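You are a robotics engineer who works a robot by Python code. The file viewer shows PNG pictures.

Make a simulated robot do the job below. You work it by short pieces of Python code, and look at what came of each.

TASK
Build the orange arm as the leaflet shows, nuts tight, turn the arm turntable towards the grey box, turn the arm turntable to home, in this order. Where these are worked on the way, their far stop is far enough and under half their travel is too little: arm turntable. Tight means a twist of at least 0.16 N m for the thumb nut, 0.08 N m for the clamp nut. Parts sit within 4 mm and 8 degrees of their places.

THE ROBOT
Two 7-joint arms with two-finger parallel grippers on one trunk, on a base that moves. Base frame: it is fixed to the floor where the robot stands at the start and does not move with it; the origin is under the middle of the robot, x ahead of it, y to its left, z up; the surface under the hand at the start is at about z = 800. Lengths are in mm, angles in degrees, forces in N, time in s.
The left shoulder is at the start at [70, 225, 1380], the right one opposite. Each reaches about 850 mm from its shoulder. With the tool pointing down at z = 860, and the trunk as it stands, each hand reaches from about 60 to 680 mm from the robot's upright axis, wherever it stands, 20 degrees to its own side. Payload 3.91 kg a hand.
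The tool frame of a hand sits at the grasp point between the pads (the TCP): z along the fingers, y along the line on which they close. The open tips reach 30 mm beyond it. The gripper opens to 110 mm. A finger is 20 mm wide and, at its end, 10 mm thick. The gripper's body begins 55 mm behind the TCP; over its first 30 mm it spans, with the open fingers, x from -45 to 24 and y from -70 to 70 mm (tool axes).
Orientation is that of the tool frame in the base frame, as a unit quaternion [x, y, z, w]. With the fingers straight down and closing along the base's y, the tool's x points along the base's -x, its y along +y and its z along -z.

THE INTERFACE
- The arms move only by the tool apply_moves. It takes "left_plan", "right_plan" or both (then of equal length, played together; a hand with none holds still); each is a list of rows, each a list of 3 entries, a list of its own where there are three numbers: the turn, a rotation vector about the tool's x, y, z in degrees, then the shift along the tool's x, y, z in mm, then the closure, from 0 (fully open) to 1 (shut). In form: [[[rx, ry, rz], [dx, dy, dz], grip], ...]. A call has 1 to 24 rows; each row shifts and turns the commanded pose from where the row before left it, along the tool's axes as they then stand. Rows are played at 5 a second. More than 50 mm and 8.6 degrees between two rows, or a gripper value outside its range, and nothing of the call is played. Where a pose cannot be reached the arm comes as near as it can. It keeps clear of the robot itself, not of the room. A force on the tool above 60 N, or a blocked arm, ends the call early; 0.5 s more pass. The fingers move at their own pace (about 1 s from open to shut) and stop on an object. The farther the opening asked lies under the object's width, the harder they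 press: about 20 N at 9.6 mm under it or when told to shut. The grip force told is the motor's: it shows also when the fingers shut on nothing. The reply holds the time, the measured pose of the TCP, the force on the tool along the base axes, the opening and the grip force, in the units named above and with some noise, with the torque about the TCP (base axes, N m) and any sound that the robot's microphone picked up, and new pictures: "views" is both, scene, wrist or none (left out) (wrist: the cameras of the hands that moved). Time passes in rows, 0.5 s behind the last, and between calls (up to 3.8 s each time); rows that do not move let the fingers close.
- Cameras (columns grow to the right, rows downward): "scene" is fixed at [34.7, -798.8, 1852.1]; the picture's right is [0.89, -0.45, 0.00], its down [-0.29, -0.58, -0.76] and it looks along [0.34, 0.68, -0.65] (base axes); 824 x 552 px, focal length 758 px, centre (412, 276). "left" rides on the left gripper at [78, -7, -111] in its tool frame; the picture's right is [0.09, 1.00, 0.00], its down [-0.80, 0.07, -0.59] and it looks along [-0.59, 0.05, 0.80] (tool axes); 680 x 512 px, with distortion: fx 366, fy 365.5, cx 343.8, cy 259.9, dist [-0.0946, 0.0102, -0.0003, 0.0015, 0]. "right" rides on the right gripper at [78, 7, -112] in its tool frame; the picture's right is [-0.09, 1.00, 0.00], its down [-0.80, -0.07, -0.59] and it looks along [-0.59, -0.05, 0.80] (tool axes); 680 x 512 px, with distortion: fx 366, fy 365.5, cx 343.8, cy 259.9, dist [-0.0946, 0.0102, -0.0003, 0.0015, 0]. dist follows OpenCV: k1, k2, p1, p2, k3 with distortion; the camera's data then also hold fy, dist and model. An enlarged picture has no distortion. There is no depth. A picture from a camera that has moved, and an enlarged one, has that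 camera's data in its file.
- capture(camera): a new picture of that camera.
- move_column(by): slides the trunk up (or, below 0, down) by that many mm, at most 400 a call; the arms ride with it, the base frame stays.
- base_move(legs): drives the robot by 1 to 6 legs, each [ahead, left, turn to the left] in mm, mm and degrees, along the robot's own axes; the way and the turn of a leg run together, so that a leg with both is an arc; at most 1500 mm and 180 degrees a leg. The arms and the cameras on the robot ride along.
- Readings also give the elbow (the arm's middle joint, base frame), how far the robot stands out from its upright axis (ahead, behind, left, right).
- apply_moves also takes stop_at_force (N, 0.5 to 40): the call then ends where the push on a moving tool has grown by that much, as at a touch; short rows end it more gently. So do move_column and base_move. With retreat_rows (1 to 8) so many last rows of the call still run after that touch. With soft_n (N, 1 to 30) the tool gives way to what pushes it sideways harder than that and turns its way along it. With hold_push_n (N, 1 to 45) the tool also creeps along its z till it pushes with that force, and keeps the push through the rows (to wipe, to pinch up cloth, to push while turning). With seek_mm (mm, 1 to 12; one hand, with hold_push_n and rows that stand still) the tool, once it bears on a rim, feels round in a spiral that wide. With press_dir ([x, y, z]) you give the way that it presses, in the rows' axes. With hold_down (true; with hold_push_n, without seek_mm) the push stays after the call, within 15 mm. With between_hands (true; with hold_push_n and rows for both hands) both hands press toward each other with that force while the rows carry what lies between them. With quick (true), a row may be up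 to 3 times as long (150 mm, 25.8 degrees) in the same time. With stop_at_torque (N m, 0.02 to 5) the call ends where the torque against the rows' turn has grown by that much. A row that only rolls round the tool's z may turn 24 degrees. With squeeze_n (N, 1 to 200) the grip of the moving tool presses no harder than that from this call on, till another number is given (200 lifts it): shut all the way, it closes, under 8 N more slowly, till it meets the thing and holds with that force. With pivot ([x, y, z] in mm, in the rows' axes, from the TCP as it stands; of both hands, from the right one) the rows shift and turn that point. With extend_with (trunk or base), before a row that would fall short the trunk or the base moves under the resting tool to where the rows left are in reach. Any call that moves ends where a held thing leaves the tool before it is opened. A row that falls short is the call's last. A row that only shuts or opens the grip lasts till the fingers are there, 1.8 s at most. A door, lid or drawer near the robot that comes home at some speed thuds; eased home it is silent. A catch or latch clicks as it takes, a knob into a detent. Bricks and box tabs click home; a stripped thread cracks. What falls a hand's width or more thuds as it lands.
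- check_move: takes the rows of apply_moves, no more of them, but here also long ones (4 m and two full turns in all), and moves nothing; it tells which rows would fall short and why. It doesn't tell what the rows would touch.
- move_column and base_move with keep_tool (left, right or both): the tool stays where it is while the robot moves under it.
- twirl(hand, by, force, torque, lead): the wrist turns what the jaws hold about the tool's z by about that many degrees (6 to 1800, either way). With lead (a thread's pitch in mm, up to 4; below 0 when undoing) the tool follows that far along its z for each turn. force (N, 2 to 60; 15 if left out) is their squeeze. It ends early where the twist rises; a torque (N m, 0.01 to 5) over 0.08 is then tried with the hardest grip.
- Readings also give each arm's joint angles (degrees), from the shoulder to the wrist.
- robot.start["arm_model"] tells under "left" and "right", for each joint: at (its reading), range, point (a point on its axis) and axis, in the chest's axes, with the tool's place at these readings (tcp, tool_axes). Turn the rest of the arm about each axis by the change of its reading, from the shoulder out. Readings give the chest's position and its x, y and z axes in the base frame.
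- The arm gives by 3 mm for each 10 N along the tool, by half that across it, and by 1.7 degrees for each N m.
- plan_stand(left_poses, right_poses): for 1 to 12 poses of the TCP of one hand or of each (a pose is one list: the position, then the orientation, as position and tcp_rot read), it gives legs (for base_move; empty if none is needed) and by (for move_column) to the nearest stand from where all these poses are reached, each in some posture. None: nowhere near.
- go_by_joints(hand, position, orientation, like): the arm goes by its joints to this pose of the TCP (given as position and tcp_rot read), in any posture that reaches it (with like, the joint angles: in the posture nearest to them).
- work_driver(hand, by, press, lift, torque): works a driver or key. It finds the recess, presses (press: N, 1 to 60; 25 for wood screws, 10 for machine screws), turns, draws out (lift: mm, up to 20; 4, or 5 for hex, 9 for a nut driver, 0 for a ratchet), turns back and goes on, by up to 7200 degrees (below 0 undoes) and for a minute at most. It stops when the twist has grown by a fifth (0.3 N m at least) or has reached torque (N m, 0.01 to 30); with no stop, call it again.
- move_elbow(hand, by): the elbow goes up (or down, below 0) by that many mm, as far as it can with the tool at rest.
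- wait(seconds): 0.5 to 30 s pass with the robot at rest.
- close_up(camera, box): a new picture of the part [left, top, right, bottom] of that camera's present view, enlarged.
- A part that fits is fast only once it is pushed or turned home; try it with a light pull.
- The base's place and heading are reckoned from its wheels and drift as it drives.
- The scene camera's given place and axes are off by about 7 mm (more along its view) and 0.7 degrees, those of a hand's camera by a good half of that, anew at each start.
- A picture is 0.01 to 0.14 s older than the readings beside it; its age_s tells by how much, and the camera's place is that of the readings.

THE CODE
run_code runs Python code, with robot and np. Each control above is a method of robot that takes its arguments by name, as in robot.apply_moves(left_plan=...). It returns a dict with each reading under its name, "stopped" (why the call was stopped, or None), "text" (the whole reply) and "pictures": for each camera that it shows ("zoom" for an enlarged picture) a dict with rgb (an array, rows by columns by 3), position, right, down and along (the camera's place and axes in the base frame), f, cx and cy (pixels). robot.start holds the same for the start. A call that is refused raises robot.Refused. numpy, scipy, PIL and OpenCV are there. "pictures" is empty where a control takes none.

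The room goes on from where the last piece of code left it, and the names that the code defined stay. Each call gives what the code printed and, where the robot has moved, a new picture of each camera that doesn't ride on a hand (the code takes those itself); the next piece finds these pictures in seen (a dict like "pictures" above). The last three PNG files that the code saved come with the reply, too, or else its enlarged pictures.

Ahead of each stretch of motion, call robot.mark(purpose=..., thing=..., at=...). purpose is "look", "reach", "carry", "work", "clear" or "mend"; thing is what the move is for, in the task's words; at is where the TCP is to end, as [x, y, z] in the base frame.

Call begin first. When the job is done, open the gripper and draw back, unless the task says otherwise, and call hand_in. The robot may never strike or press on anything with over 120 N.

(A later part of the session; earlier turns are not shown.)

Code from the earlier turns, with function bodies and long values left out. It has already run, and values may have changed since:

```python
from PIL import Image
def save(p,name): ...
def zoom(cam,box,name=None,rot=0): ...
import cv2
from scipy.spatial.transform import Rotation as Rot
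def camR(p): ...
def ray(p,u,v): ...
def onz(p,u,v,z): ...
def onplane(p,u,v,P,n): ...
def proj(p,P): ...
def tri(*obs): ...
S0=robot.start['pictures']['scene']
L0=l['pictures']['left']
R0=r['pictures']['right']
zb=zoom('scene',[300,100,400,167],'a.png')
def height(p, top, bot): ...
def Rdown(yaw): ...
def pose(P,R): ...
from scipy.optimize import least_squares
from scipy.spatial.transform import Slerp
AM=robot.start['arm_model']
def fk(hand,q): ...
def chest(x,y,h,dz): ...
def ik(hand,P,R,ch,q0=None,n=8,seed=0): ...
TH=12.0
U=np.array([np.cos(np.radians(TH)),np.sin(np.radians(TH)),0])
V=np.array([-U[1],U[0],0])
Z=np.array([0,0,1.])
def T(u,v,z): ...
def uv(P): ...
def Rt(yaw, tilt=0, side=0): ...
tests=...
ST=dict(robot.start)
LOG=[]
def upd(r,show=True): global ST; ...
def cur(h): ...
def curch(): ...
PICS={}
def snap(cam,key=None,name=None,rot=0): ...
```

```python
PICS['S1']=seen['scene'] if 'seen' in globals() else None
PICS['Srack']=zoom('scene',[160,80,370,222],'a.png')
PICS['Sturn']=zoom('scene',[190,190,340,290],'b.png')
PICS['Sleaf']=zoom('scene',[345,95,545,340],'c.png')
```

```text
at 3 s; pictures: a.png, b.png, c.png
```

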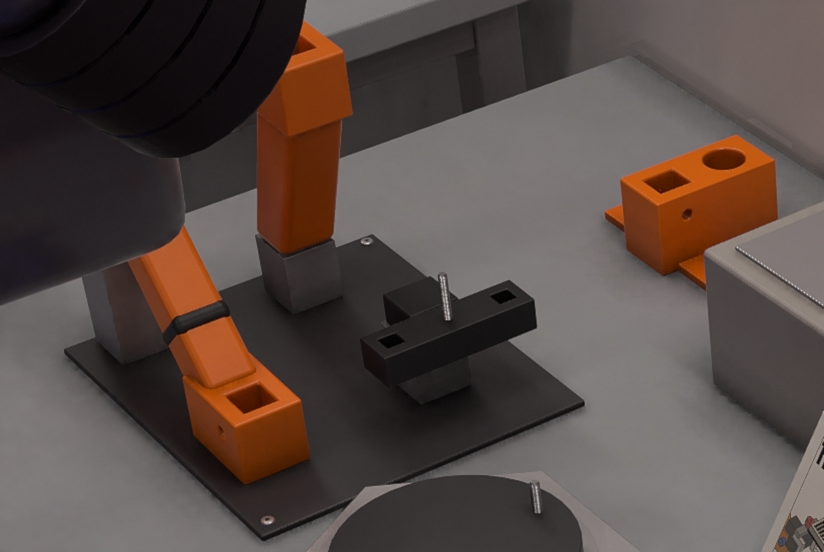

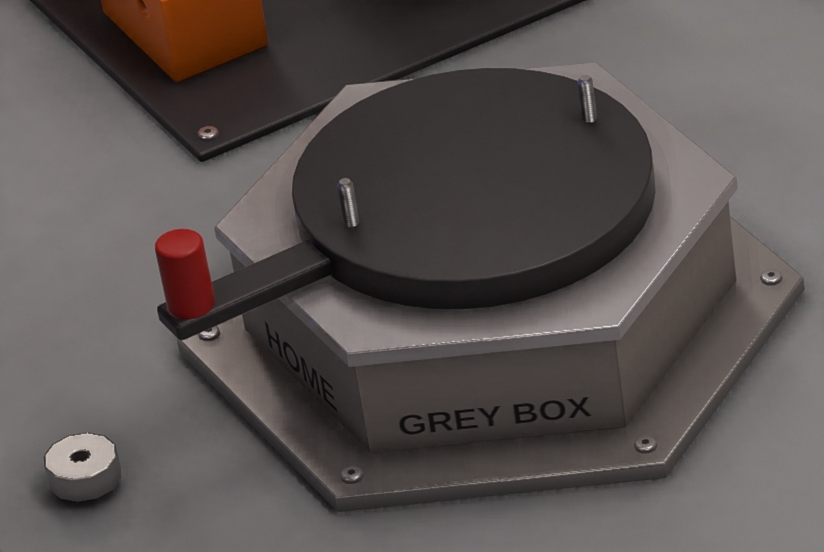

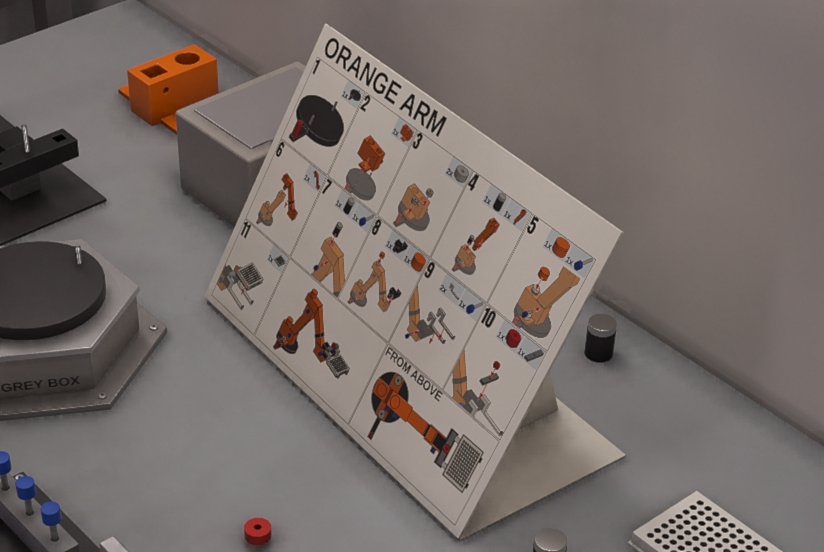

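```python
PICS['L1a']=zoom('left',[60,0,370,250],'a.png',180)
PICS['R1a']=zoom('right',[0,120,200,270],'b.png',180)
PICS['R1b']=zoom('right',[450,140,570,230],'c.png',180)
```

```text
at 3 s; pictures: a.png, b.png, c.png
```

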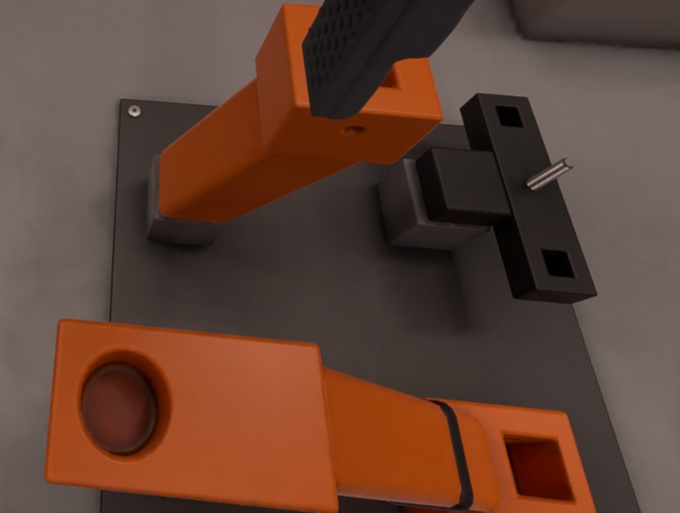

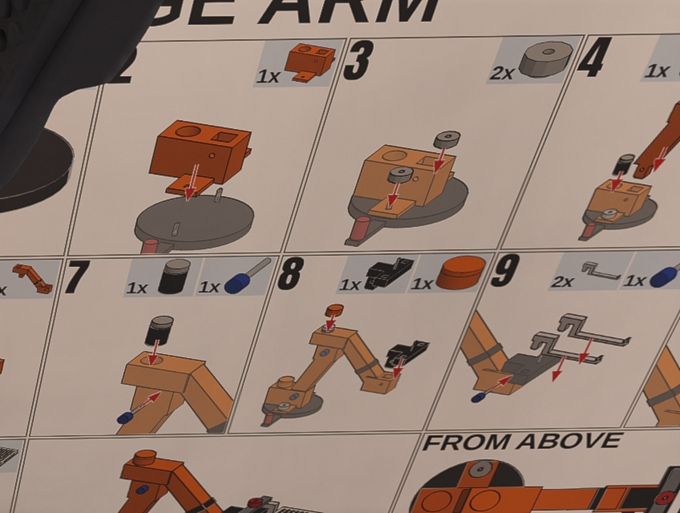

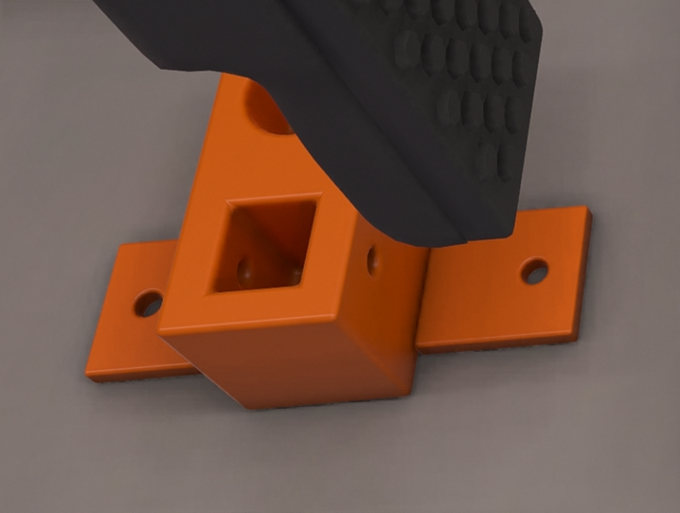

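```python
np.set_printoptions(precision=2,suppress=True,linewidth=160)
for i in range(3):
    p=snap('left'); print(np.round(p['position'],3),[round(float(x),5) for x in p['along']],p['age_s'])
P,R=cur('left'); print(P,R.as_quat().tolist())
print(R.inv().apply(p['position']-P), (R.as_matrix().T@camR(p)).T.round(4).tolist())
p=snap('right'); P,R=cur('right'); print(R.inv().apply(p['position']-P), (R.as_matrix().T@camR(p)).T.round(4).tolist())
from PIL import ImageDraw
def draw(p,pts=(),lines=(),name='a.png',rot=0,col=(0,255,0),r=3,scale=1):
    im=Image.fromarray(np.asarray(p['rgb']).astype(np.uint8))
    if scale!=1: im=im.resize((int(im.width*scale),int(im.height*scale)),Image.BICUBIC)
    d=ImageDraw.Draw(im)
    f=lambda q:((q[0]+.5)*scale-.5,(q[1]+.5)*scale-.5)
    for X in pts:
        u,v=f(proj(p,X)); d.line([u-r,v,u+r,v],fill=col); d.line([u,v-r,u,v+r],fill=col)
    for L in lines:
        q=[f(x) for x in proj(p,np.asarray(L))]; d.line(q,fill=col)
    if rot: im=im.rotate(rot,expand=True)
    if name: im.save(name)
    return im
def fingerlines(h):
    P,R=cur(h); w=ST[h+'_width']/2; out=[]
    for s in(1,-1):
        out.append(P+R.apply([[10,s*w,-20],[10,s*w,30],[-10,s*w,30],[-10,s*w,-20]]))
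        out.append(P+R.apply([[10,s*w,30],[10,s*(w+10),30],[10,s*(w+10),10]]))
    return out
z1=zoom('left',[150,170,250,245]); z2=zoom('left',[440,190,540,265])
im=Image.new('RGB',(1360,1024))
im.paste(draw(z1,lines=fingerlines('left'),name=None),(0,0)); im.paste(draw(z2,lines=fingerlines('left'),name=None),(680,0))
z1=zoom('right',[150,190,250,265]); z2=zoom('right',[450,170,550,245])
im.paste(draw(z1,lines=fingerlines('right'),name=None),(0,512)); im.paste(draw(z2,lines=fingerlines('right'),name=None),(680,512)); im.save('a.png')
```

```text
[ 263.7  946.6 1219.4] [0.5677, 0.1706, -0.8054] 0.042
[ 263.7  946.6 1219.4] [0.5677, 0.1706, -0.8054] 0.042
[ 263.7  946.6 1219.4] [0.5677, 0.1706, -0.8054] 0.042
[ 337.8  968.3 1107.8] [-0.10197807706989168, 0.9947861439661002, 0.0, -0.0009997850693126635]
[  77.18   -6.19 -111.45] [[0.0874, 0.9963, 0.0002], [-0.8012, 0.0704, -0.5943], [-0.5921, 0.0517, 0.8042]]
[  77.4     6.44 -110.8 ] [[-0.0875, 0.9962, -0.002], [-0.8016, -0.0716, -0.5935], [-0.5914, -0.0503, 0.8048]]
at 3 s; pictures: a.png
```

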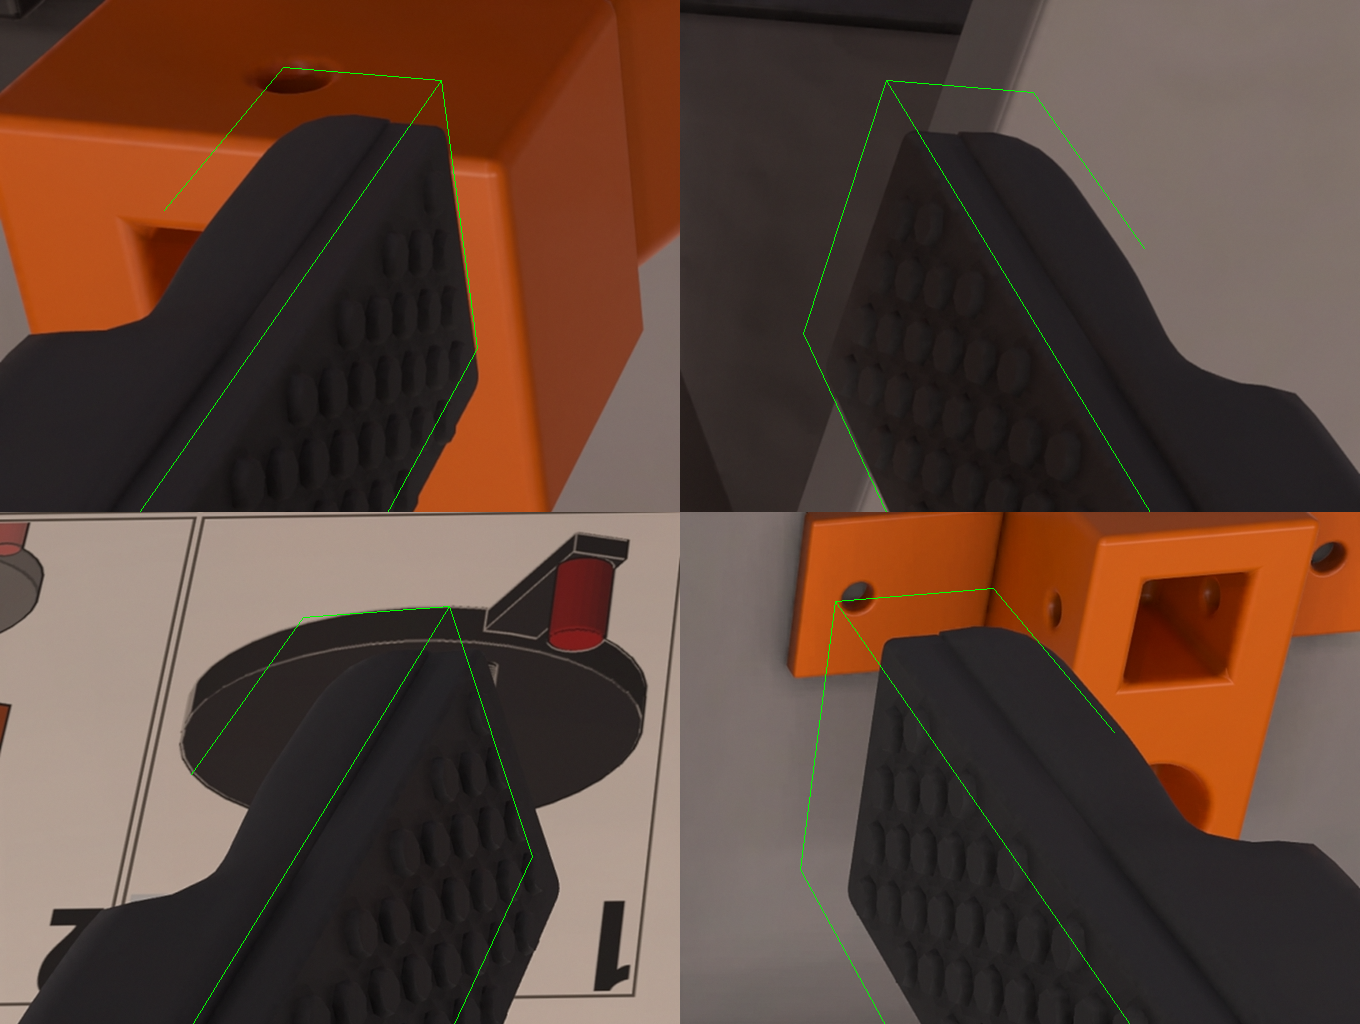

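```python
from PIL import ImageFont
try: FONT=ImageFont.load_default(size=14)
except Exception: FONT=ImageFont.load_default()
def tile(p,u,v,half,size=220,label=''):
    s=size/(2*half)
    M=np.array([[1/s,0,u-(size/2)/s],[0,1/s,v-(size/2)/s]])
    a=cv2.warpAffine(np.asarray(p['rgb']).astype(np.uint8),M,(size,size),flags=cv2.INTER_CUBIC|cv2.WARP_INVERSE_MAP)
    im=Image.fromarray(a); d=ImageDraw.Draw(im); c=size//2
    for a0,a1 in((4,12),(-12,-4)):
        d.line([c+a0,c,c+a1,c],fill=(0,255,0)); d.line([c,c+a0,c,c+a1],fill=(0,255,0))
    d.point([c,c],fill=(0,255,0))
    d.text((3,2),label,fill=(255,255,0),font=FONT); return im
def montage(tiles,name='a.png',cols=5):
    w,h=tiles[0].size; rows=(len(tiles)+cols-1)//cols
    im=Image.new('RGB',(w*min(cols,len(tiles)),h*rows))
    for i,t in enumerate(tiles): im.paste(t,((i%cols)*w,(i//cols)*h))
    im.save(name)
Sr,Stn=PICS['Srack'],PICS['Sturn']
LM={ # rough landmark places
'rk1':onz(Sr,267,520,806),'rk2':onz(Sr,366,240,806),
'h1':onz(Stn,208,331,808),'h2':onz(Stn,351,473,808),'h3':onz(Stn,645,443,808),'h4':onz(Stn,771,276,808),
'st1':onz(Stn,346,181,900),'st2':onz(Stn,586,79,900),'nut1':onz(Stn,81,456,814),'nut2':onz(S0,366.6,361.5,814),'red':onz(S0,376.6,327.8,812),
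'pr1':onz(L0,174.5,6.5,806),'h6':onz(L0,455,94.5,808),'bar':onz(S0,445.5,375.5,805)}
c0=(LM['h1']+LM['h4'])/2; LM['h5']=2*c0-LM['h2']
for k,v in LM.items(): print(k,v,uv(v))
cand=[('L0','rk1',521,58.5),('L0','rk2',672,213.5),('L0','h2',281,11.5),('L0','h3',248.5,119.5),('L0','h6',455,94.5),('L0','st1',343.7,63.5),('L0','st2',356.5,186.3),('L0','red',62,155),('L0','pr1',174.5,6.5),
('R0','red',403,44),('R0','nut2',343,1.5),('R0','bar',283,106.5),('R0','h4',632,58.5),('L1','rk2',310.5,189),('L1','h6',15,13.5),('L1','h5',1,107),('R1','rk2',628,56),('R1','h4',251,10),('R1','h5',346,1)]
montage([tile(PICS[k],u,v,11,label=f'{i} {k} {n}') for i,(k,n,u,v) in enumerate(cand)])
```

```text
rk1 [296.46 672.67 806.  ] [429.84 596.33 806.  ]
rk2 [449.23 957.04 806.  ] [638.4  842.72 806.  ]
h1 [257.82 538.82 808.  ] [364.22 473.44 808.  ]
h2 [281.91 429.59 808.  ] [365.06 361.59 808.  ]
h3 [388.84 395.46 808.  ] [462.57 305.98 808.  ]
h4 [471.78 470.57 808.  ] [559.31 362.19 808.  ]
st1 [311.06 485.9  900.  ] [405.29 410.61 900.  ]
st2 [415.73 507.69 900.  ] [512.2  410.16 900.  ]
nut1 [191.29 478.72 814.  ] [286.64 428.48 814.  ]
nut2 [391.61  94.76 814.  ] [402.76  11.27 814.  ]
red [445.99 168.61 812.  ] [471.3  72.2 812. ]
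pr1 [292.86 328.27 806.  ] [354.72 260.21 806.  ]
h6 [352.5  618.22 808.  ] [473.33 531.42 808.  ]
bar [509.57   5.64 805.  ] [ 499.6  -100.43  805.  ]
h5 [447.7 579.8 808. ] [558.46 474.04 808.  ]
at 3 s; pictures: a.png
```

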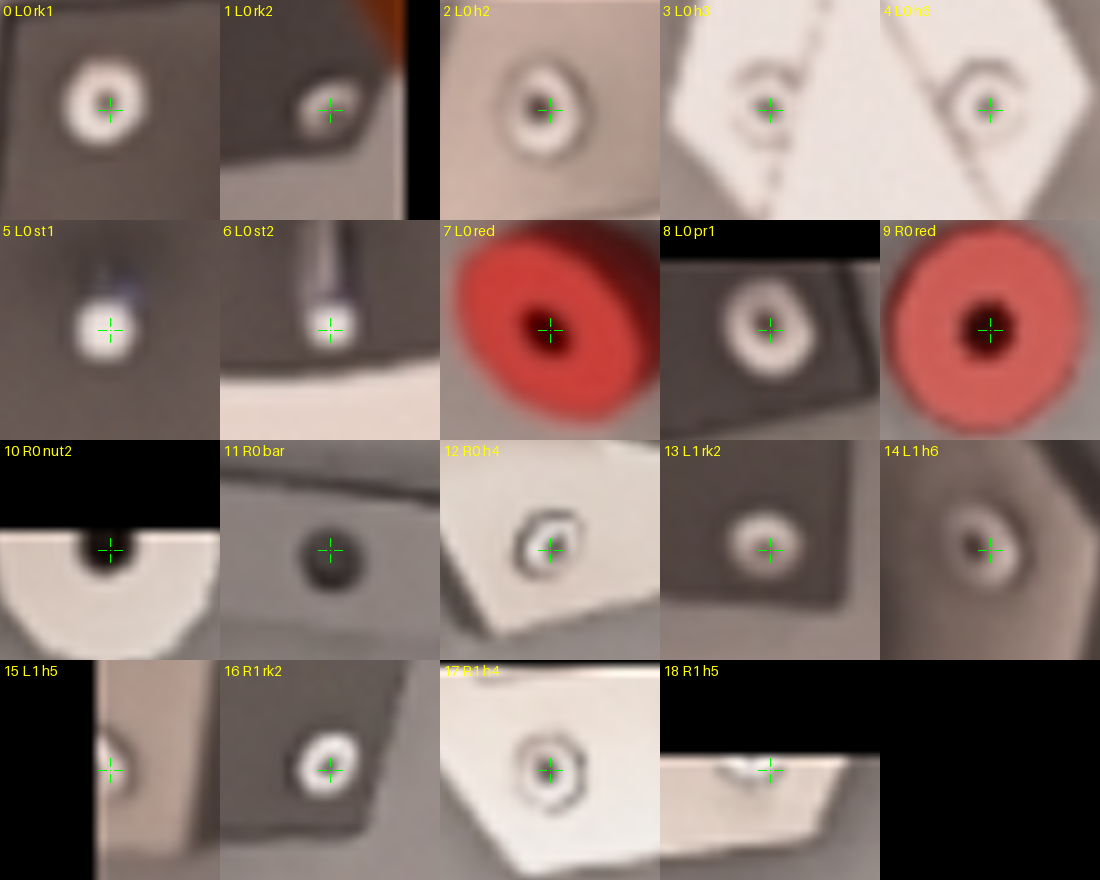

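```python
offs=[(-6,-7),(-1,-1),(-10,0),(-3,-1),(-4,-2),(-4,0),(0,-3),(-4,1),(-2,-2),(-2,-1),(-3,-4),(1,10),(0,-4),(-5,-4),(-13,-3),None,(-1,-4),(-1,0),None]
offs[0]=(-4,-7)
OBS=[]  # (pic key, landmark, u, v, sigma_px)
for (k,n,u,v),o in zip(cand,offs):
    if o is not None: OBS.append((k,n,u+o[0]/10+.5,v+o[1]/10+.5,0.35))
SIZE={'scene':(824,552),'left':(680,512),'right':(680,512)}
META={'S0':('scene',0,'S'),'Srack':('scene',0,'S'),'Sturn':('scene',0,'S'),'Sleaf':('scene',0,'S'),'S1':('scene',0,'S'),'L0':('left',0,'L0'),'R0':('right',0,'R0'),'L1':('left',1,'L1'),'L1a':('left',1,'L1'),'R1':('right',1,'R1'),'R1a':('right',1,'R1'),'R1b':('right',1,'R1')}
STAND=1
def zat(cam,u,v,hw):
    W,H=SIZE[cam]; hh=hw*H/W
    l=min(max(u-hw,0),W-2*hw); t=min(max(v-hh,0),H-2*hh)
    return zoom(cam,[int(round(l)),int(round(t)),int(round(l+2*hw)),int(round(t+2*hh))])
PEEK=[]
def peeks(items,name='a.png',half=11,cols=5,size=220):
    # items: (cam, view id, landmark name, native u, v)
    global PEEK; PEEK=[]; tl=[]; base={}
    for i,(cam,vid,n,u,v) in enumerate(items):
        if cam not in base: base[cam]=snap(cam)
        z=zat(cam,u,v,40); key=f'{vid}_{n}'; PICS[key]=z; META[key]=(cam,STAND if cam!='scene' else 0,vid)
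        o,r=ray(base[cam],u,v); q=proj(z,o+300*r); s=z['f']/base[cam]['f']
        tl.append(tile(z,q[0]-.5,q[1]-.5,half*s,size=size,label=f'{i} {vid} {n}')); PEEK.append((key,n,q,2*half*s/size,s))
    montage(tl,name,cols)
def accept(offs,sig=0.2):
    for (key,n,q,k,s),o in zip(PEEK,offs):
        if o is not None: OBS.append((key,n,q[0]+o[0]*k,q[1]+o[1]*k,sig*s))
LM['bh1']=onz(PICS['R1b'],680-148,512-303,806); LM['bh2']=onz(PICS['R1b'],680-535,512-271,806); LM['hst']=onz(Sr,443,275,885)
it=[('scene','S',n,*proj(S0,LM[n])) for n in ['rk1','rk2','h1','h2','h3','h4','st1','st2','nut1','nut2','red','bar','pr1','hst']]
it+=[('left','L1','rk2',310.5,189),('left','L1','h6',14.5,13.7),('left','L1','bh1',252.5,287.5),('left','L1','hst',88,165),('right','R1','rk2',628.4,56.1),('right','R1','h4',251.4,10.5),('right','R1','bh1',543.5,175.5),('right','R1','bh2',475.5,181),('right','R1','hst',505,17.5)]
peeks(it)
```

```text
at 3 s; pictures: a.png
```

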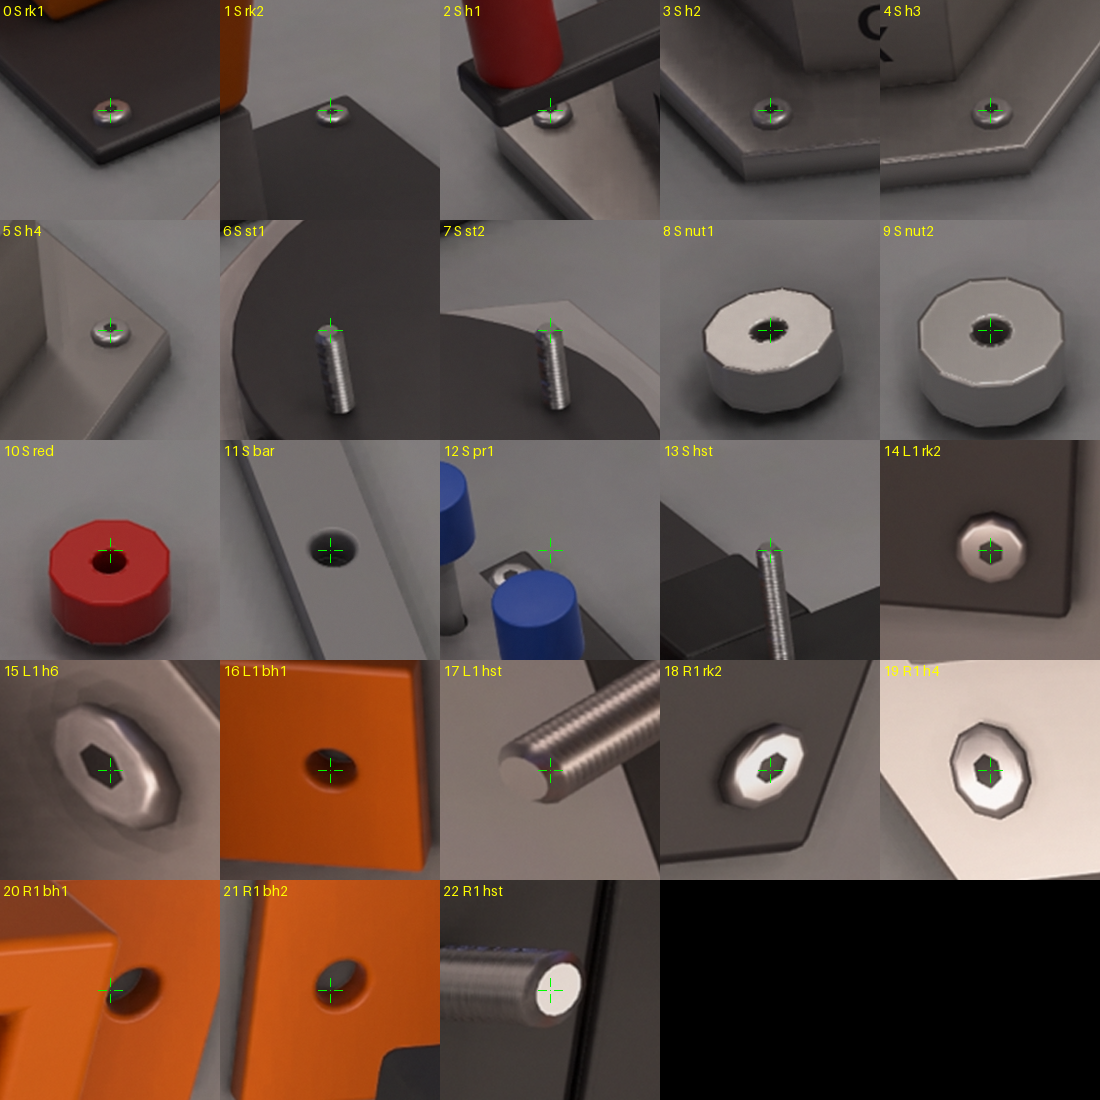

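```python
accept([(0,0),(1,0),(0,0),(0,-1),(1,-1),(0,-1),(-1,0),(-2,-1),(-2,-1),(1,0),(0,11),(2,-2),(-40,26),(-2,-2),(1,3),(-9,-4),(1,0),(-29,8),(1,-1),(-2,0),(21,4),(10,-5),(8,-1)])
# nominal mounts from several readings
MS={'left':[], 'right':[]}
def addmount(h,p,rd=None):
    rd=rd or ST
    P,R=np.array(rd[h+'_position']),Rot.from_quat(rd[h+'_tcp_rot'])
    MS[h].append((R.inv().apply(np.array(p['position'])-P), R.inv()*Rot.from_matrix(camR(p))))
addmount('left',L0,robot.start); addmount('right',R0,robot.start); addmount('left',PICS['L1']); addmount('right',PICS['R1'])
def mount(h): return np.mean([m[0] for m in MS[h]],0), Rot.from_quat([m[1].as_quat() for m in MS[h]]).mean()
for h in MS: print(h,[m[0] for m in MS[h]],[m[1].as_rotvec(degrees=True) for m in MS[h]])
fz={}
fz['l-']=zoom('left',[150,170,250,245]); fz['l+']=zoom('left',[440,190,540,265]); fz['r-']=zoom('right',[150,190,250,265]); fz['r+']=zoom('right',[450,170,550,245])
def gam(p,g=0.55):
    q=dict(p); q['rgb']=(255*(np.asarray(p['rgb'])/255.)**g).astype(np.uint8); return q
montage([Image.fromarray(gam(fz[k])['rgb']) for k in fz],'a.png',2)
```

```text
left [array([  78.23,   -5.14, -111.24]), array([  77.18,   -6.19, -111.45])] [array([-29.41, -27.09,  81.82]), array([-29.43, -26.98,  81.87])]
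right [array([  79.6,    6.5, -112.3]), array([  77.4 ,    6.44, -110.8 ])] [array([-27.53, -30.14,  91.51]), array([-27.65, -30.  ,  91.52])]
at 3 s; pictures: a.png
```

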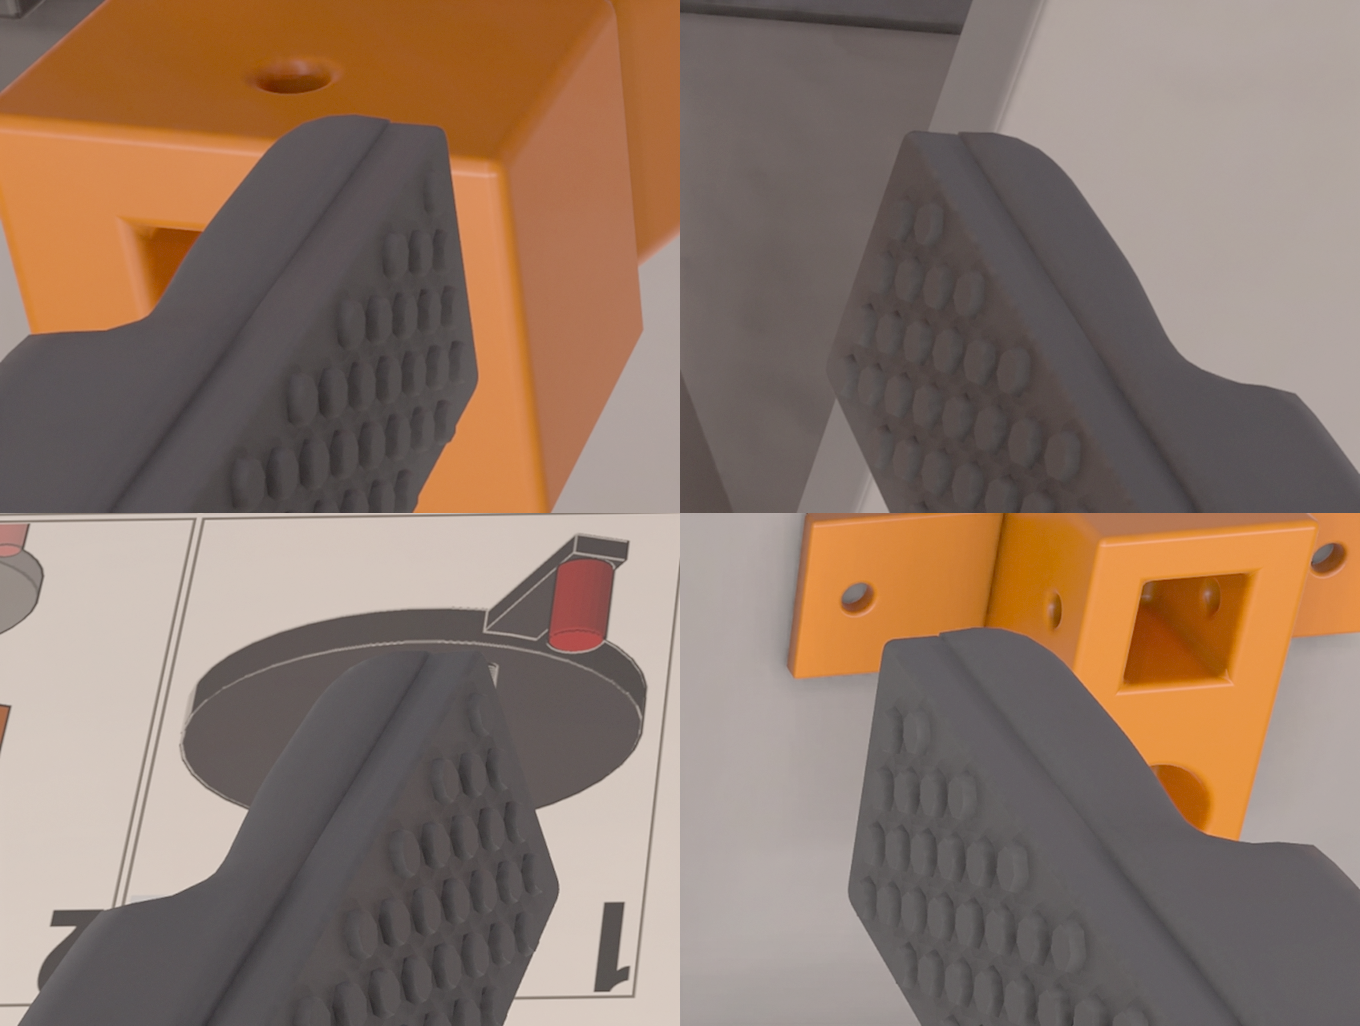

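```python
for k,p in fz.items(): PICS['f'+k]=p
FOBS=[] # (hand, pic, tool point fn args: sx, sy, width, u, v)
for k,h,sy,w,n_,f_ in [('fl-','left',-1,110,(444,127),(479,379)),('fl+','left',1,110,(228,130),(146,381)),('fr-','right',-1,110,(479,139),(560,376)),('fr+','right',1,110,(205,129),(168,382))]:
    FOBS.append((h,k,1,sy,w,*n_)); FOBS.append((h,k,-1,sy,w,*f_))
STPOS={0:np.array([-3.3,-4.4,0]),1:np.array([83.6,410.9,0])}
CAL={'scene':np.zeros(6),'left':np.zeros(6),'right':np.zeros(6)}; ODO={}; VIEW={}; FING=np.array([9.5,29.7,0.])
ZPRI={}  # landmark height priors
def pcam(p,c):
    x,y=c[:,0]/c[:,2],c[:,1]/c[:,2]; d=p.get('dist',None)
    if d is not None:
        k1,k2,p1,p2,k3=d; r2=x*x+y*y; f=1+k1*r2+k2*r2*r2
        x,y=x*f+2*p1*x*y+p2*(r2+2*x*x), y*f+p1*(r2+2*y*y)+2*p2*x*y
    return np.stack([x*p['f']+p['cx'],y*(p.get('fy') or p['f'])+p['cy']],1)
def rv(d): return cv2.Rodrigues(np.radians(np.asarray(d,float)))[0]
def orth(M):
    u,s,vt=np.linalg.svd(M); return u@vt
def truecam(p,cam,stand,vid=None,cal=None,odo=None,view=None):
    cal=cal or CAL; odo=ODO if odo is None else odo; view=VIEW if view is None else view
    if '_R' not in p: p['_R']=orth(camR(p))
    R0=p['_R']; d=cal[cam]; o=np.array(p['position'],float)+R0@d[3:]; R=R0@rv(d[:3])
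    if vid in view: o=o+view[vid][3:]; R=rv(view[vid][:3])@R
    if cam=='scene': stand=None
    if stand in odo:
        dx,dy,dt=odo[stand]; Q=rv([0,0,dt]); c=STPOS[stand]; o=Q@(o-c)+c+[dx,dy,0]; R=Q@R
    return o,R
def C(key):
    # calibrated picture (dict) in the frame of the present stand
    p=PICS[key]; cam,st,vid=META[key]; o,R=truecam(p,cam,st,vid)
    q={k:v for k,v in p.items() if k!='_R'}; q.update(position=o,right=R[:,0],down=R[:,1],along=R[:,2]); return q
EXTRA=[]
def BA(verbose=True,vs=(0.03,0.3)):
    global FING
    names=sorted({o[1] for o in OBS}); stands=sorted({META[o[0]][1] for o in OBS if META[o[0]][0]!='scene'}-{STAND}); vids=sorted({META[o[0]][2] for o in OBS}-{'S'})
    x0=np.r_[np.concatenate([CAL[c] for c in('scene','left','right')]),FING,np.concatenate([ODO.get(s,np.zeros(3)) for s in stands]+[np.zeros(0)]),np.concatenate([VIEW.get(v,np.zeros(6)) for v in vids]),np.concatenate([LM[n] for n in names])]
    def unpack(x):
        cal={c:x[6*i:6*i+6] for i,c in enumerate(('scene','left','right'))}; f=x[18:21]; i=21
        odo={s:x[i+3*j:i+3*j+3] for j,s in enumerate(stands)}; i+=3*len(stands)
        view={v:x[i+6*j:i+6*j+6] for j,v in enumerate(vids)}; i+=6*len(vids)
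        lm={n:x[i+3*j:i+3*j+3] for j,n in enumerate(names)}; return cal,f,odo,view,lm
    mt={h:mount(h) for h in MS}; mt={h:(m[0],m[1].as_matrix()) for h,m in mt.items()}
    def res(x,det=False):
        cal,f,odo,view,lm=unpack(x); r=[]; cache={}
        for k,n,u,v,s in OBS:
            cam,st,vid=META[k]
            if vid not in cache: cache[vid]=truecam(PICS[k],cam,st,vid,cal,odo,view)
            o,R=cache[vid]; r.append((pcam(PICS[k],((lm[n]-o)@R)[None])[0]-(u,v))/s)
        for h,k,sx,sy,w,u,v in FOBS:
            t,Rm=mt[h]; o=t+Rm@cal[h][3:]; R=Rm@rv(cal[h][:3]); X=np.array([sx*f[0],sy*(w/2+f[2]),f[1]])
            r.append((pcam(PICS[k],((X-o)@R)[None])[0]-(u,v))/(0.7*PICS[k]['f']/366))
        if det: return r
        r+= [cal['scene']/[.5,.5,.5,5,5,8],cal['left']/[.35,.35,.35,3,3,4],cal['right']/[.35,.35,.35,3,3,4],(f-[9.5,29.7,0])/[.7,.5,.3]]
        r+=[odo[s]/[8,8,.6] for s in stands]+[view[v]/([vs[0]]*3+[vs[1]]*3) for v in vids]
        r+=[(lm[n]-LM[n])/200 for n in names]
        for e in EXTRA: r.append(np.atleast_1d(e(lm)))
        return np.concatenate(r)
    so=least_squares(res,x0,loss='soft_l1',f_scale=2.5)
    cal,f,odo,view,lm=unpack(so.x); CAL.update(cal); FING=f; ODO.clear(); ODO.update(odo); VIEW.update(view); LM.update(lm)
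    cov=np.linalg.pinv(so.jac.T@so.jac); sd=unpack(np.sqrt(np.diag(cov)))
    if verbose:
        print('cost',round(2*so.cost,1),'n',len(so.fun)-len(x0))
        for c in cal: print(c,cal[c],'sd',sd[0][c])
        print('fing',f,'odo',odo)
        r=res(so.x,True)
        for o,e in zip(OBS+FOBS,r):
            if np.abs(e).max()>2.5: print('  out',o[:2],e)
    return sd[4]
def same_z(*ns): return lambda lm:[(lm[a][2]-lm[b][2])/0.15 for a,b in zip(ns,ns[1:]) if a in lm and b in lm]
EXTRA[:]=[same_z('h1','h2','h3','h4','h6'),same_z('rk1','rk2','pr1'),same_z('st1','st2'),same_z('bh1','bh2'),same_z('nut1','nut2')]
sd=BA()
for n in sd: print(n,LM[n],uv(LM[n]),sd[n])
```

```text
cost 22.6 n 105
scene [ 0.1   0.26  0.3  -2.59 -0.45  7.5 ] sd [0.09 0.12 0.14 3.34 2.88 4.3 ]
left [-0.01  0.02 -0.15 -1.31 -2.54  1.71] sd [0.17 0.09 0.09 0.32 0.58 0.98]
right [ 0.24  0.3   0.11 -3.2  -1.22  2.71] sd [0.19 0.1  0.08 0.34 0.63 0.98]
fing [ 9.54 29.57  0.09] odo {0: array([-2.5 ,  4.6 , -0.18])}
bar [514.14   8.29 805.81] [504.63 -98.79 805.81] [1.96 1.61 1.78]
bh1 [642.64 917.44 803.78] [819.34 763.78 803.78] [1.37 0.75 1.6 ]
bh2 [664.71 811.88 803.78] [818.98 655.94 803.78] [1.42 0.76 1.61]
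h1 [267.06 544.18 807.4 ] [374.37 476.76 807.4 ] [1.3  1.26 1.39]
h2 [290.48 434.68 807.4 ] [374.51 364.79 807.4 ] [1.34 1.05 1.39]
h3 [397.11 399.93 807.38] [471.58 308.63 807.38] [1.41 1.05 1.38]
h4 [480.56 475.09 807.36] [568.83 364.79 807.36] [1.41 0.83 1.39]
h6 [350.61 619.06 807.38] [471.66 532.63 807.38] [1.18 0.75 1.4 ]
hst [451.82 744.59 898.9 ] [596.75 634.38 898.9 ] [0.98 0.45 1.17]
nut1 [199.99 485.74 812.78] [296.61 433.54 812.78] [1.33 1.78 1.74]
nut2 [397.82  99.37 812.78] [409.79  14.49 812.78] [1.74 1.41 1.73]
pr1 [291.1  330.58 804.6 ] [353.47 262.83 804.6 ] [1.44 1.22 1.39]
red [450.23 168.73 812.34] [475.47  71.44 812.34] [1.63 1.32 1.49]
rk1 [307.07 679.5  804.6 ] [441.63 600.81 804.6 ] [1.19 0.76 1.4 ]
rk2 [461.79 962.47 804.62] [651.81 845.43 804.62] [1.19 0.63 1.39]
st1 [321.11 498.42 893.47] [417.72 420.76 893.47] [1.12 0.96 1.28]
st2 [426.9  520.56 893.46] [525.8  420.43 893.46] [1.21 0.92 1.28]
at 3 s; pictures: none, as the robot has not moved
```

```python
PICS['Sblk']=zb; META['Sblk']=('scene',0,'S')
f180=lambda x,y:(680-x,512-y)
cS,cR=C('Sblk'),C('R1b')
for n,s_,r_ in [('a',(235,268),(337,319)),('b',(153,215),(160,331)),('a0',(245,419),(411,396)),('b0',(166,364),(246,409)),('sq1',(198,218),(208,294)),('sq2',(266,193),(231,203)),('sq3',(307,222),(322,196)),('sq4',(240,247),(303,287)),('pin',(295,289),(375,260))]:
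    X,e=tri((cS,*s_),(cR,*f180(*r_))); print(n,uv(X),e)
print('c',uv(onz(cS,482,177,853)),'rnd',uv(onz(cS,374,171,853)))
cT=C('Sturn')
print('stud base',uv(onplane(cT,352,224,LM['st1'],V)),uv(onplane(cT,590,120,LM['st2'],V)),'knob top',uv(onplane(cT,180,241,LM['st1'],V)),'knob bot',uv(onplane(cT,190,305,LM['st1'],V)))
cK,cL=C('Srack'),C('L1a')
for n,s_,l_ in [('ua top near-right',(345,52),(443,123)),('head hole near',(391,341),(558,263)),('head hole far',(503,296),(510,116)),('fa sock',(250,398),(538,470))]:
    X,e=tri((cK,*s_),(cL,*f180(*l_))); print(n,uv(X),e)
ch=curch(); print(uv(ch[0]))
for P,R in [(T(826,710,850),Rt(-168)),(T(826,710,850),Rt(12)),(T(472,428,925),Rt(-78))]:
    for dz in (0,-100,-150):
        e,m,q,pts=ik('left',P,R,(ch[0]+[0,0,dz],ch[1]),n=8); print(dz,e,round(m),q.round(),uv(pts[3]).round())
```

```text
a [787.16 686.17 854.18] [0.9, 0.9]
b [787.64 731.19 853.22] [0.1, 0.1]
a0 [787.   686.91 799.54] [0.6, 0.6]
b0 [787.75 732.51 798.32] [0.3, 0.3]
sq1 [797.43 721.33 852.79] [0.5, 0.5]
sq2 [823.31 721.21 852.45] [0.5, 0.5]
sq3 [822.76 697.38 852.77] [0.4, 0.4]
sq4 [796.82 697.   853.4 ] [0.5, 0.5]
pin [809.7  686.61 838.43] [0.2, 0.2]
c [882.64 685.12 853.  ] rnd [858.16 710.11 853.  ]
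stud base [417.65 420.76 873.1 ] [525.66 420.43 873.11] knob top [348.23 420.76 898.62] knob bot [346.99 420.76 868.77]
ua top near-right [586.83 737.45 994.69] [20.2, 20.2]
head hole near [556.48 635.27 866.73] [0.1, 0.1]
head hole far [636.38 635.1  867.14] [0.5, 0.5]
fa sock [470.79 661.86 847.54] [0.3, 0.3]
[ 174.77  384.06 1379.4 ]
0 21.0 0 [  56.   11.   -4.    7.  -17.  -58. -171.] [ 496.  660. 1230.]
-100 0.0 12 [  60.   15.   -6.   15.  -44.  -71. -148.] [ 503.  681. 1152.]
-150 0.0 15 [  63.   17.   -7.   18.  -60.  -74. -133.] [ 507.  690. 1118.]
0 18.0 4 [ 55.   9.   6.   7.   0. -60. -10.] [ 497.  651. 1228.]
-100 0.0 21 [ 54.  14.   1.  24. -37. -77.  25.] [ 490.  676. 1127.]
-150 0.0 26 [ 53.  13.   8.  34. -45. -88.  30.] [ 487.  674. 1071.]
0 0.0 17 [  76.   20. -115.  110.  -66.  -22.   88.] [ 519.  689. 1301.]
-100 0.0 19 [ 100.   17. -119.  124.  -62.   -6.  103.] [ 531.  674. 1323.]
-150 0.0 14 [ 110.   18. -117.  129.  -62.    3.  107.] [ 518.  678. 1322.]
at 3 s; pictures: none, as the robot has not moved
```

```python
def toolcam(key):
    # calibrated picture in the tool frame
    p=PICS[key]; h=META[key][0] if key in META else ('left' if key[1]=='l' else 'right'); t,Rm=mount(h); Rm=Rm.as_matrix()
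    o=t+Rm@CAL[h][3:]; R=Rm@rv(CAL[h][:3]); q={k:v for k,v in p.items() if k!='_R'}; q.update(position=o,right=R[:,0],down=R[:,1],along=R[:,2]); return q
q=toolcam('fl+')
for u_,v_ in [(1000,135),(1060,170),(1140,280),(1180,355),(1230,378),(1297,393),(1359,480)]:
    print(onplane(q,u_-680,v_,[9.5,0,0],[1,0,0]))
q=toolcam('L1')
for u_,v_ in [(531,249),(545,270),(570,305),(587,330),(600,334),(613,345)]: print(onplane(q,u_,v_,[9.5,0,0],[1,0,0]))
def toolpose(h,p=None):
    # precise tool pose from the camera's pose
    p=p or snap(h); t,Rm=mount(h); R=Rot.from_matrix(orth(camR(p)))*Rm.inv(); return np.array(p['position'])-R.apply(t),R
GRIP={'left':0.0,'right':0.0}
def g_of(w): return float(np.clip(1-w/110,0,1))
def sample(way,step=40,rstep=8.0,n=None,rad=60,ease=True):
    # way: list of (P,R,grip); smooth path with rounded corners
    Ps=np.array([w[0] for w in way],float); Rs=[w[1] for w in way]; Gs=[w[2] for w in way]
    seg=[max(np.linalg.norm(Ps[i+1]-Ps[i])/step,np.degrees((Rs[i].inv()*Rs[i+1]).magnitude())/rstep,1e-3) for i in range(len(way)-1)]
    s=np.r_[0,np.cumsum(seg)]; N=600; t=np.linspace(0,s[-1],N)
    X=np.stack([np.interp(t,s,Ps[:,k]) for k in range(3)],1); G=np.interp(t,s,Gs)
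    Q=Slerp(s,Rot.from_quat([r.as_quat() for r in Rs]))(t).as_quat()
    for i in range(1,N):
        if Q[i]@Q[i-1]<0: Q[i]*=-1
    w=int(min(rad/step,min(seg[0],seg[-1]))/s[-1]*N) if len(way)>2 else 0
    if w>1:
        k=np.ones(2*w+1)/(2*w+1)
        def sm(A):
            B=np.r_[2*A[0]-A[w:0:-1],A,2*A[-1]-A[-2:-w-2:-1]]; return np.stack([np.convolve(B[:,j],k,'valid') for j in range(A.shape[1])],1)
        X=sm(X); Q=sm(Q)
    if n is None: n=int(np.ceil(s[-1]+(1 if ease and s[-1]>1.5 else 0)-1e-6)); n=max(n,1)
    wt=np.ones(n)
    if ease and n>=3: wt[0]=.55; wt[-1]=.45
    f=np.cumsum(wt)/wt.sum()*(N-1)
    I=lambda A:np.stack([np.interp(f,np.arange(N),A[:,j]) for j in range(A.shape[1])],1)
    return [(p,Rot.from_quat(q_),float(g[0])) for p,q_,g in zip(I(X),I(Q),I(G[:,None]))]
def torows(start,poses):
    P,R=start; rows=[]
    for p,r,g in poses:
        rows.append([[float(x) for x in (R.inv()*r).as_rotvec(degrees=True)],[float(x) for x in R.inv().apply(p-P)],float(np.clip(g,0,1))]); P,R=p,r
    return rows
def plan(ways,hold=0,start=None,**kw):
    st={h:(start or {}).get(h) or toolpose(h) for h in ways}; W={}
    for h,w in ways.items():
        g=GRIP[h]; R=st[h][1]; L=[(st[h][0],R,g)]
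        for x in w:
            R=x[1] if len(x)>1 and x[1] is not None else R; g=x[2] if len(x)>2 and x[2] is not None else g; L.append((np.asarray(x[0],float),R,g))
        W[h]=L
    n=kw.pop('n',None) or max(len(sample(W[h],**kw)) for h in W)
    out={}
    for h in W:
        ps=sample(W[h],n=n,**kw); ps+=[ps[-1]]*hold; out[h+'_plan']=torows(st[h],ps)
    return out
def chk(pl):
    n=len(next(iter(pl.values())))
    if n>24:
        print('rows',n,'(checked merged)'); pl={k:merge(v) for k,v in pl.items()}
    t=robot.check_move(**pl)['text']; print(n,'rows:',t); return t
def merge(rows):
    P=np.zeros(3); R=Rot.identity(); ps=[]
    for w,d,g in rows: P=P+R.apply(d); R=R*Rot.from_rotvec(w,degrees=True); ps.append((P,R,g))
    idx=np.unique(np.linspace(0,len(ps)-1,24).round().astype(int)); return torows((np.zeros(3),Rot.identity()),[ps[i] for i in idx])
def brief(r,hands):
    s=f"t={r['time_s']} stopped={r['stopped']}"
    for h in hands:
        P=np.array(r[h+'_position']); s+=f"\n {h}: uv={uv(P).round(1)} F={r[h+'_contact_force']} M={r[h+'_moment']} w={r[h+'_width']} gf={r[h+'_gripper_force']} q={r[h+'_joint angles']} elbow={uv(r[h+'_elbow']).round()}"
    known=('time_s','left_','right_','trunk','robot x','stands out','chest')
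    ex=[l_ for l_ in r['text'].split('\n') if not l_.startswith(known)]
    print(s,'\n chest',uv(r['chest position']).round(),ex if ex else '')
def run(pl,**kw):
    n=len(next(iter(pl.values()))); k=(n+23)//24; m=(n+k-1)//k; hands=[x[:-5] for x in pl]
    for i in range(0,n,m):
        r=upd(robot.apply_moves(**{a:v[i:i+m] for a,v in pl.items()},**kw),False)
        for h in hands: GRIP[h]=pl[h+'_plan'][min(i+m,n)-1][2]
        if r['stopped']: break
    for h in('left','right'): addmount(h,snap(h))
    brief(r,hands); return r
pl=plan({'left':[(T(640,800,1150),Rt(-78)),(T(735,715,1150),Rt(-168))]},rstep=8.2)
chk(pl)
```

```text
[ 9.5  61.5  30.45]
[ 9.5  64.08 26.18]
[ 9.5  64.35 12.8 ]
[ 9.5  63.61  4.58]
[ 9.5  65.71  2.52]
[ 9.5  69.18  1.48]
[ 9.5  69.04 -6.74]
[ 9.5  68.6   0.69]
[  9.5   68.35 -12.  ]
[  9.5   68.73 -29.45]
[  9.5   68.77 -39.86]
[  9.5   72.22 -41.23]
[  9.5   74.   -45.26]
23 rows: every row is in reach
at 3 s; pictures: scene
```

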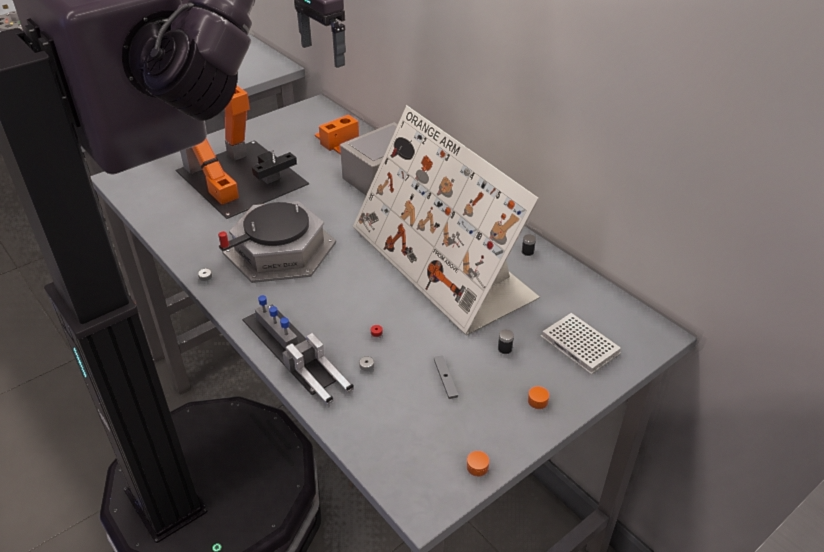

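```python
c=C('L1'); print('wall/floor',uv(onz(c,450,176,0)),uv(onz(c,450,189,0)),uv(onz(c,450,189,80)))
c=C('R1'); print('far edge',uv(onz(c,300,262,799)),uv(onz(c,600,240,799)))
c=C('S0')
for x,y in [(645,152),(690,110),(729,172),(690,211),(686,163)]:
    print(onplane(c,150+x/3.433,60+y/3.433,[0,100,0],[0,1,0])-[483,91,1208])
for p_ in [(500,530),(580,480),(700,500)]: print(uv(onz(c,*p_,0)))
zoom('left',[380,60,540,330],'a.png',180); zoom('scene',[480,400,760,552],'b.png');
```

```text
wall/floor [ 943.2 1290.3    0. ] [ 993.08 1302.87    0.  ] [ 957.61 1274.4    80.  ]
far edge [949.55 363.63 799.  ] [952.64 897.02 799.  ]
[-105.57    9.    134.68]
[-85.     9.   148.34]
[-69.31   9.   116.74]
[-87.62   9.   103.37]
[-88.11   9.   125.47]
[745.34 -79.2    0.  ]
[1031.36 -110.15    0.  ]
[1240.18 -364.32    0.  ]
at 3 s; pictures: a.png, b.png
```

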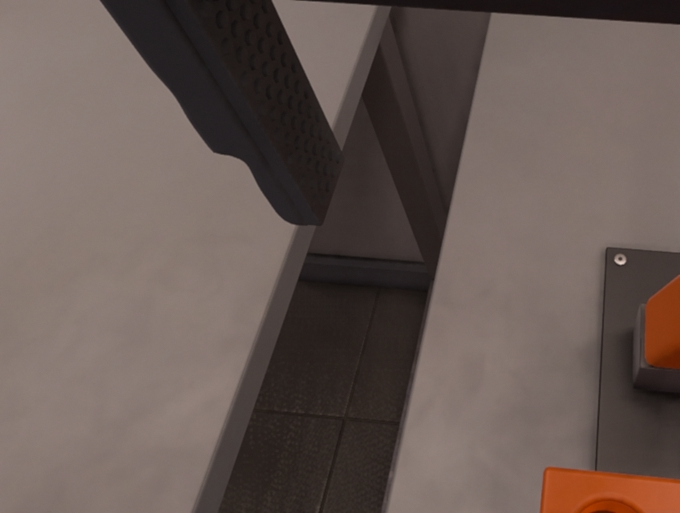

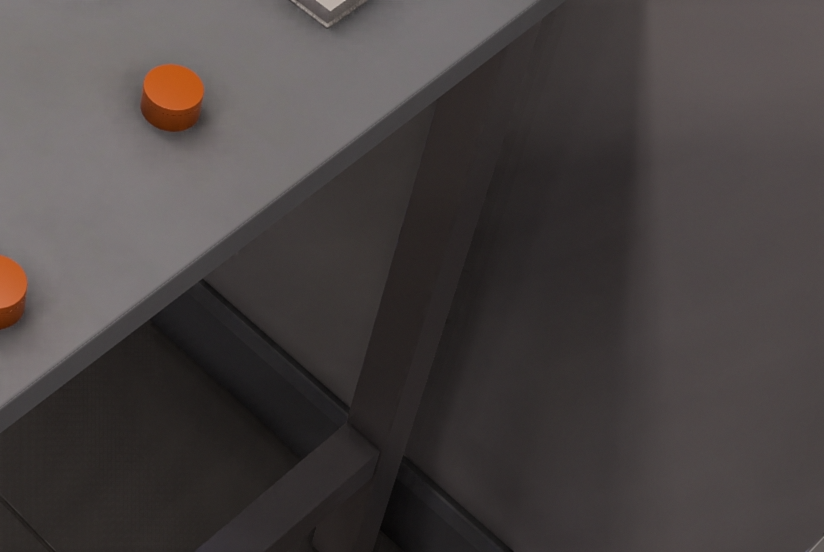

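```python
pl=plan({'left':[(T(640,800,1130),Rt(-78)),(T(770,715,1110),Rt(-168),g_of(75))],'right':[(T(415,15,1090),Rt(-123),g_of(60))]},rstep=8.2)
t=chk(pl)
if 'every row' in t:
    robot.mark(purpose='reach',thing='orange base block (left hand), thumb nut (right hand)',at=T(826,709,849).tolist())
    run(pl)
    r=upd(robot.move_column(by=-110),False); brief(r,['left','right'])
    def shot(h,key,name=None,rot=180):
        p=snap(h,key,name,rot); META[key]=(h,STAND,key); addmount(h,p); return p
    shot('left','L2','a.png',0); shot('right','R2','b.png',0)
```

```text
23 rows: left hand would fall short: row 23 (row 23: joint 1, 2 at its end (1 is at the shoulder); short by 4.0 mm and 1.0 degrees; another posture of the arm reaches the last pose; with extend_with the robot looks for a place from which the rows are in reach)
right hand would fall short: row 20, 21, 22, 23 (row 20: joint 3, 4, 5 at its end (1 is at the shoulder); short by 23.0 mm and 6.0 degrees; another posture of the arm reaches the last pose; with extend_with the robot looks for a place from which the rows are in reach)
at 3 s; pictures: scene
```

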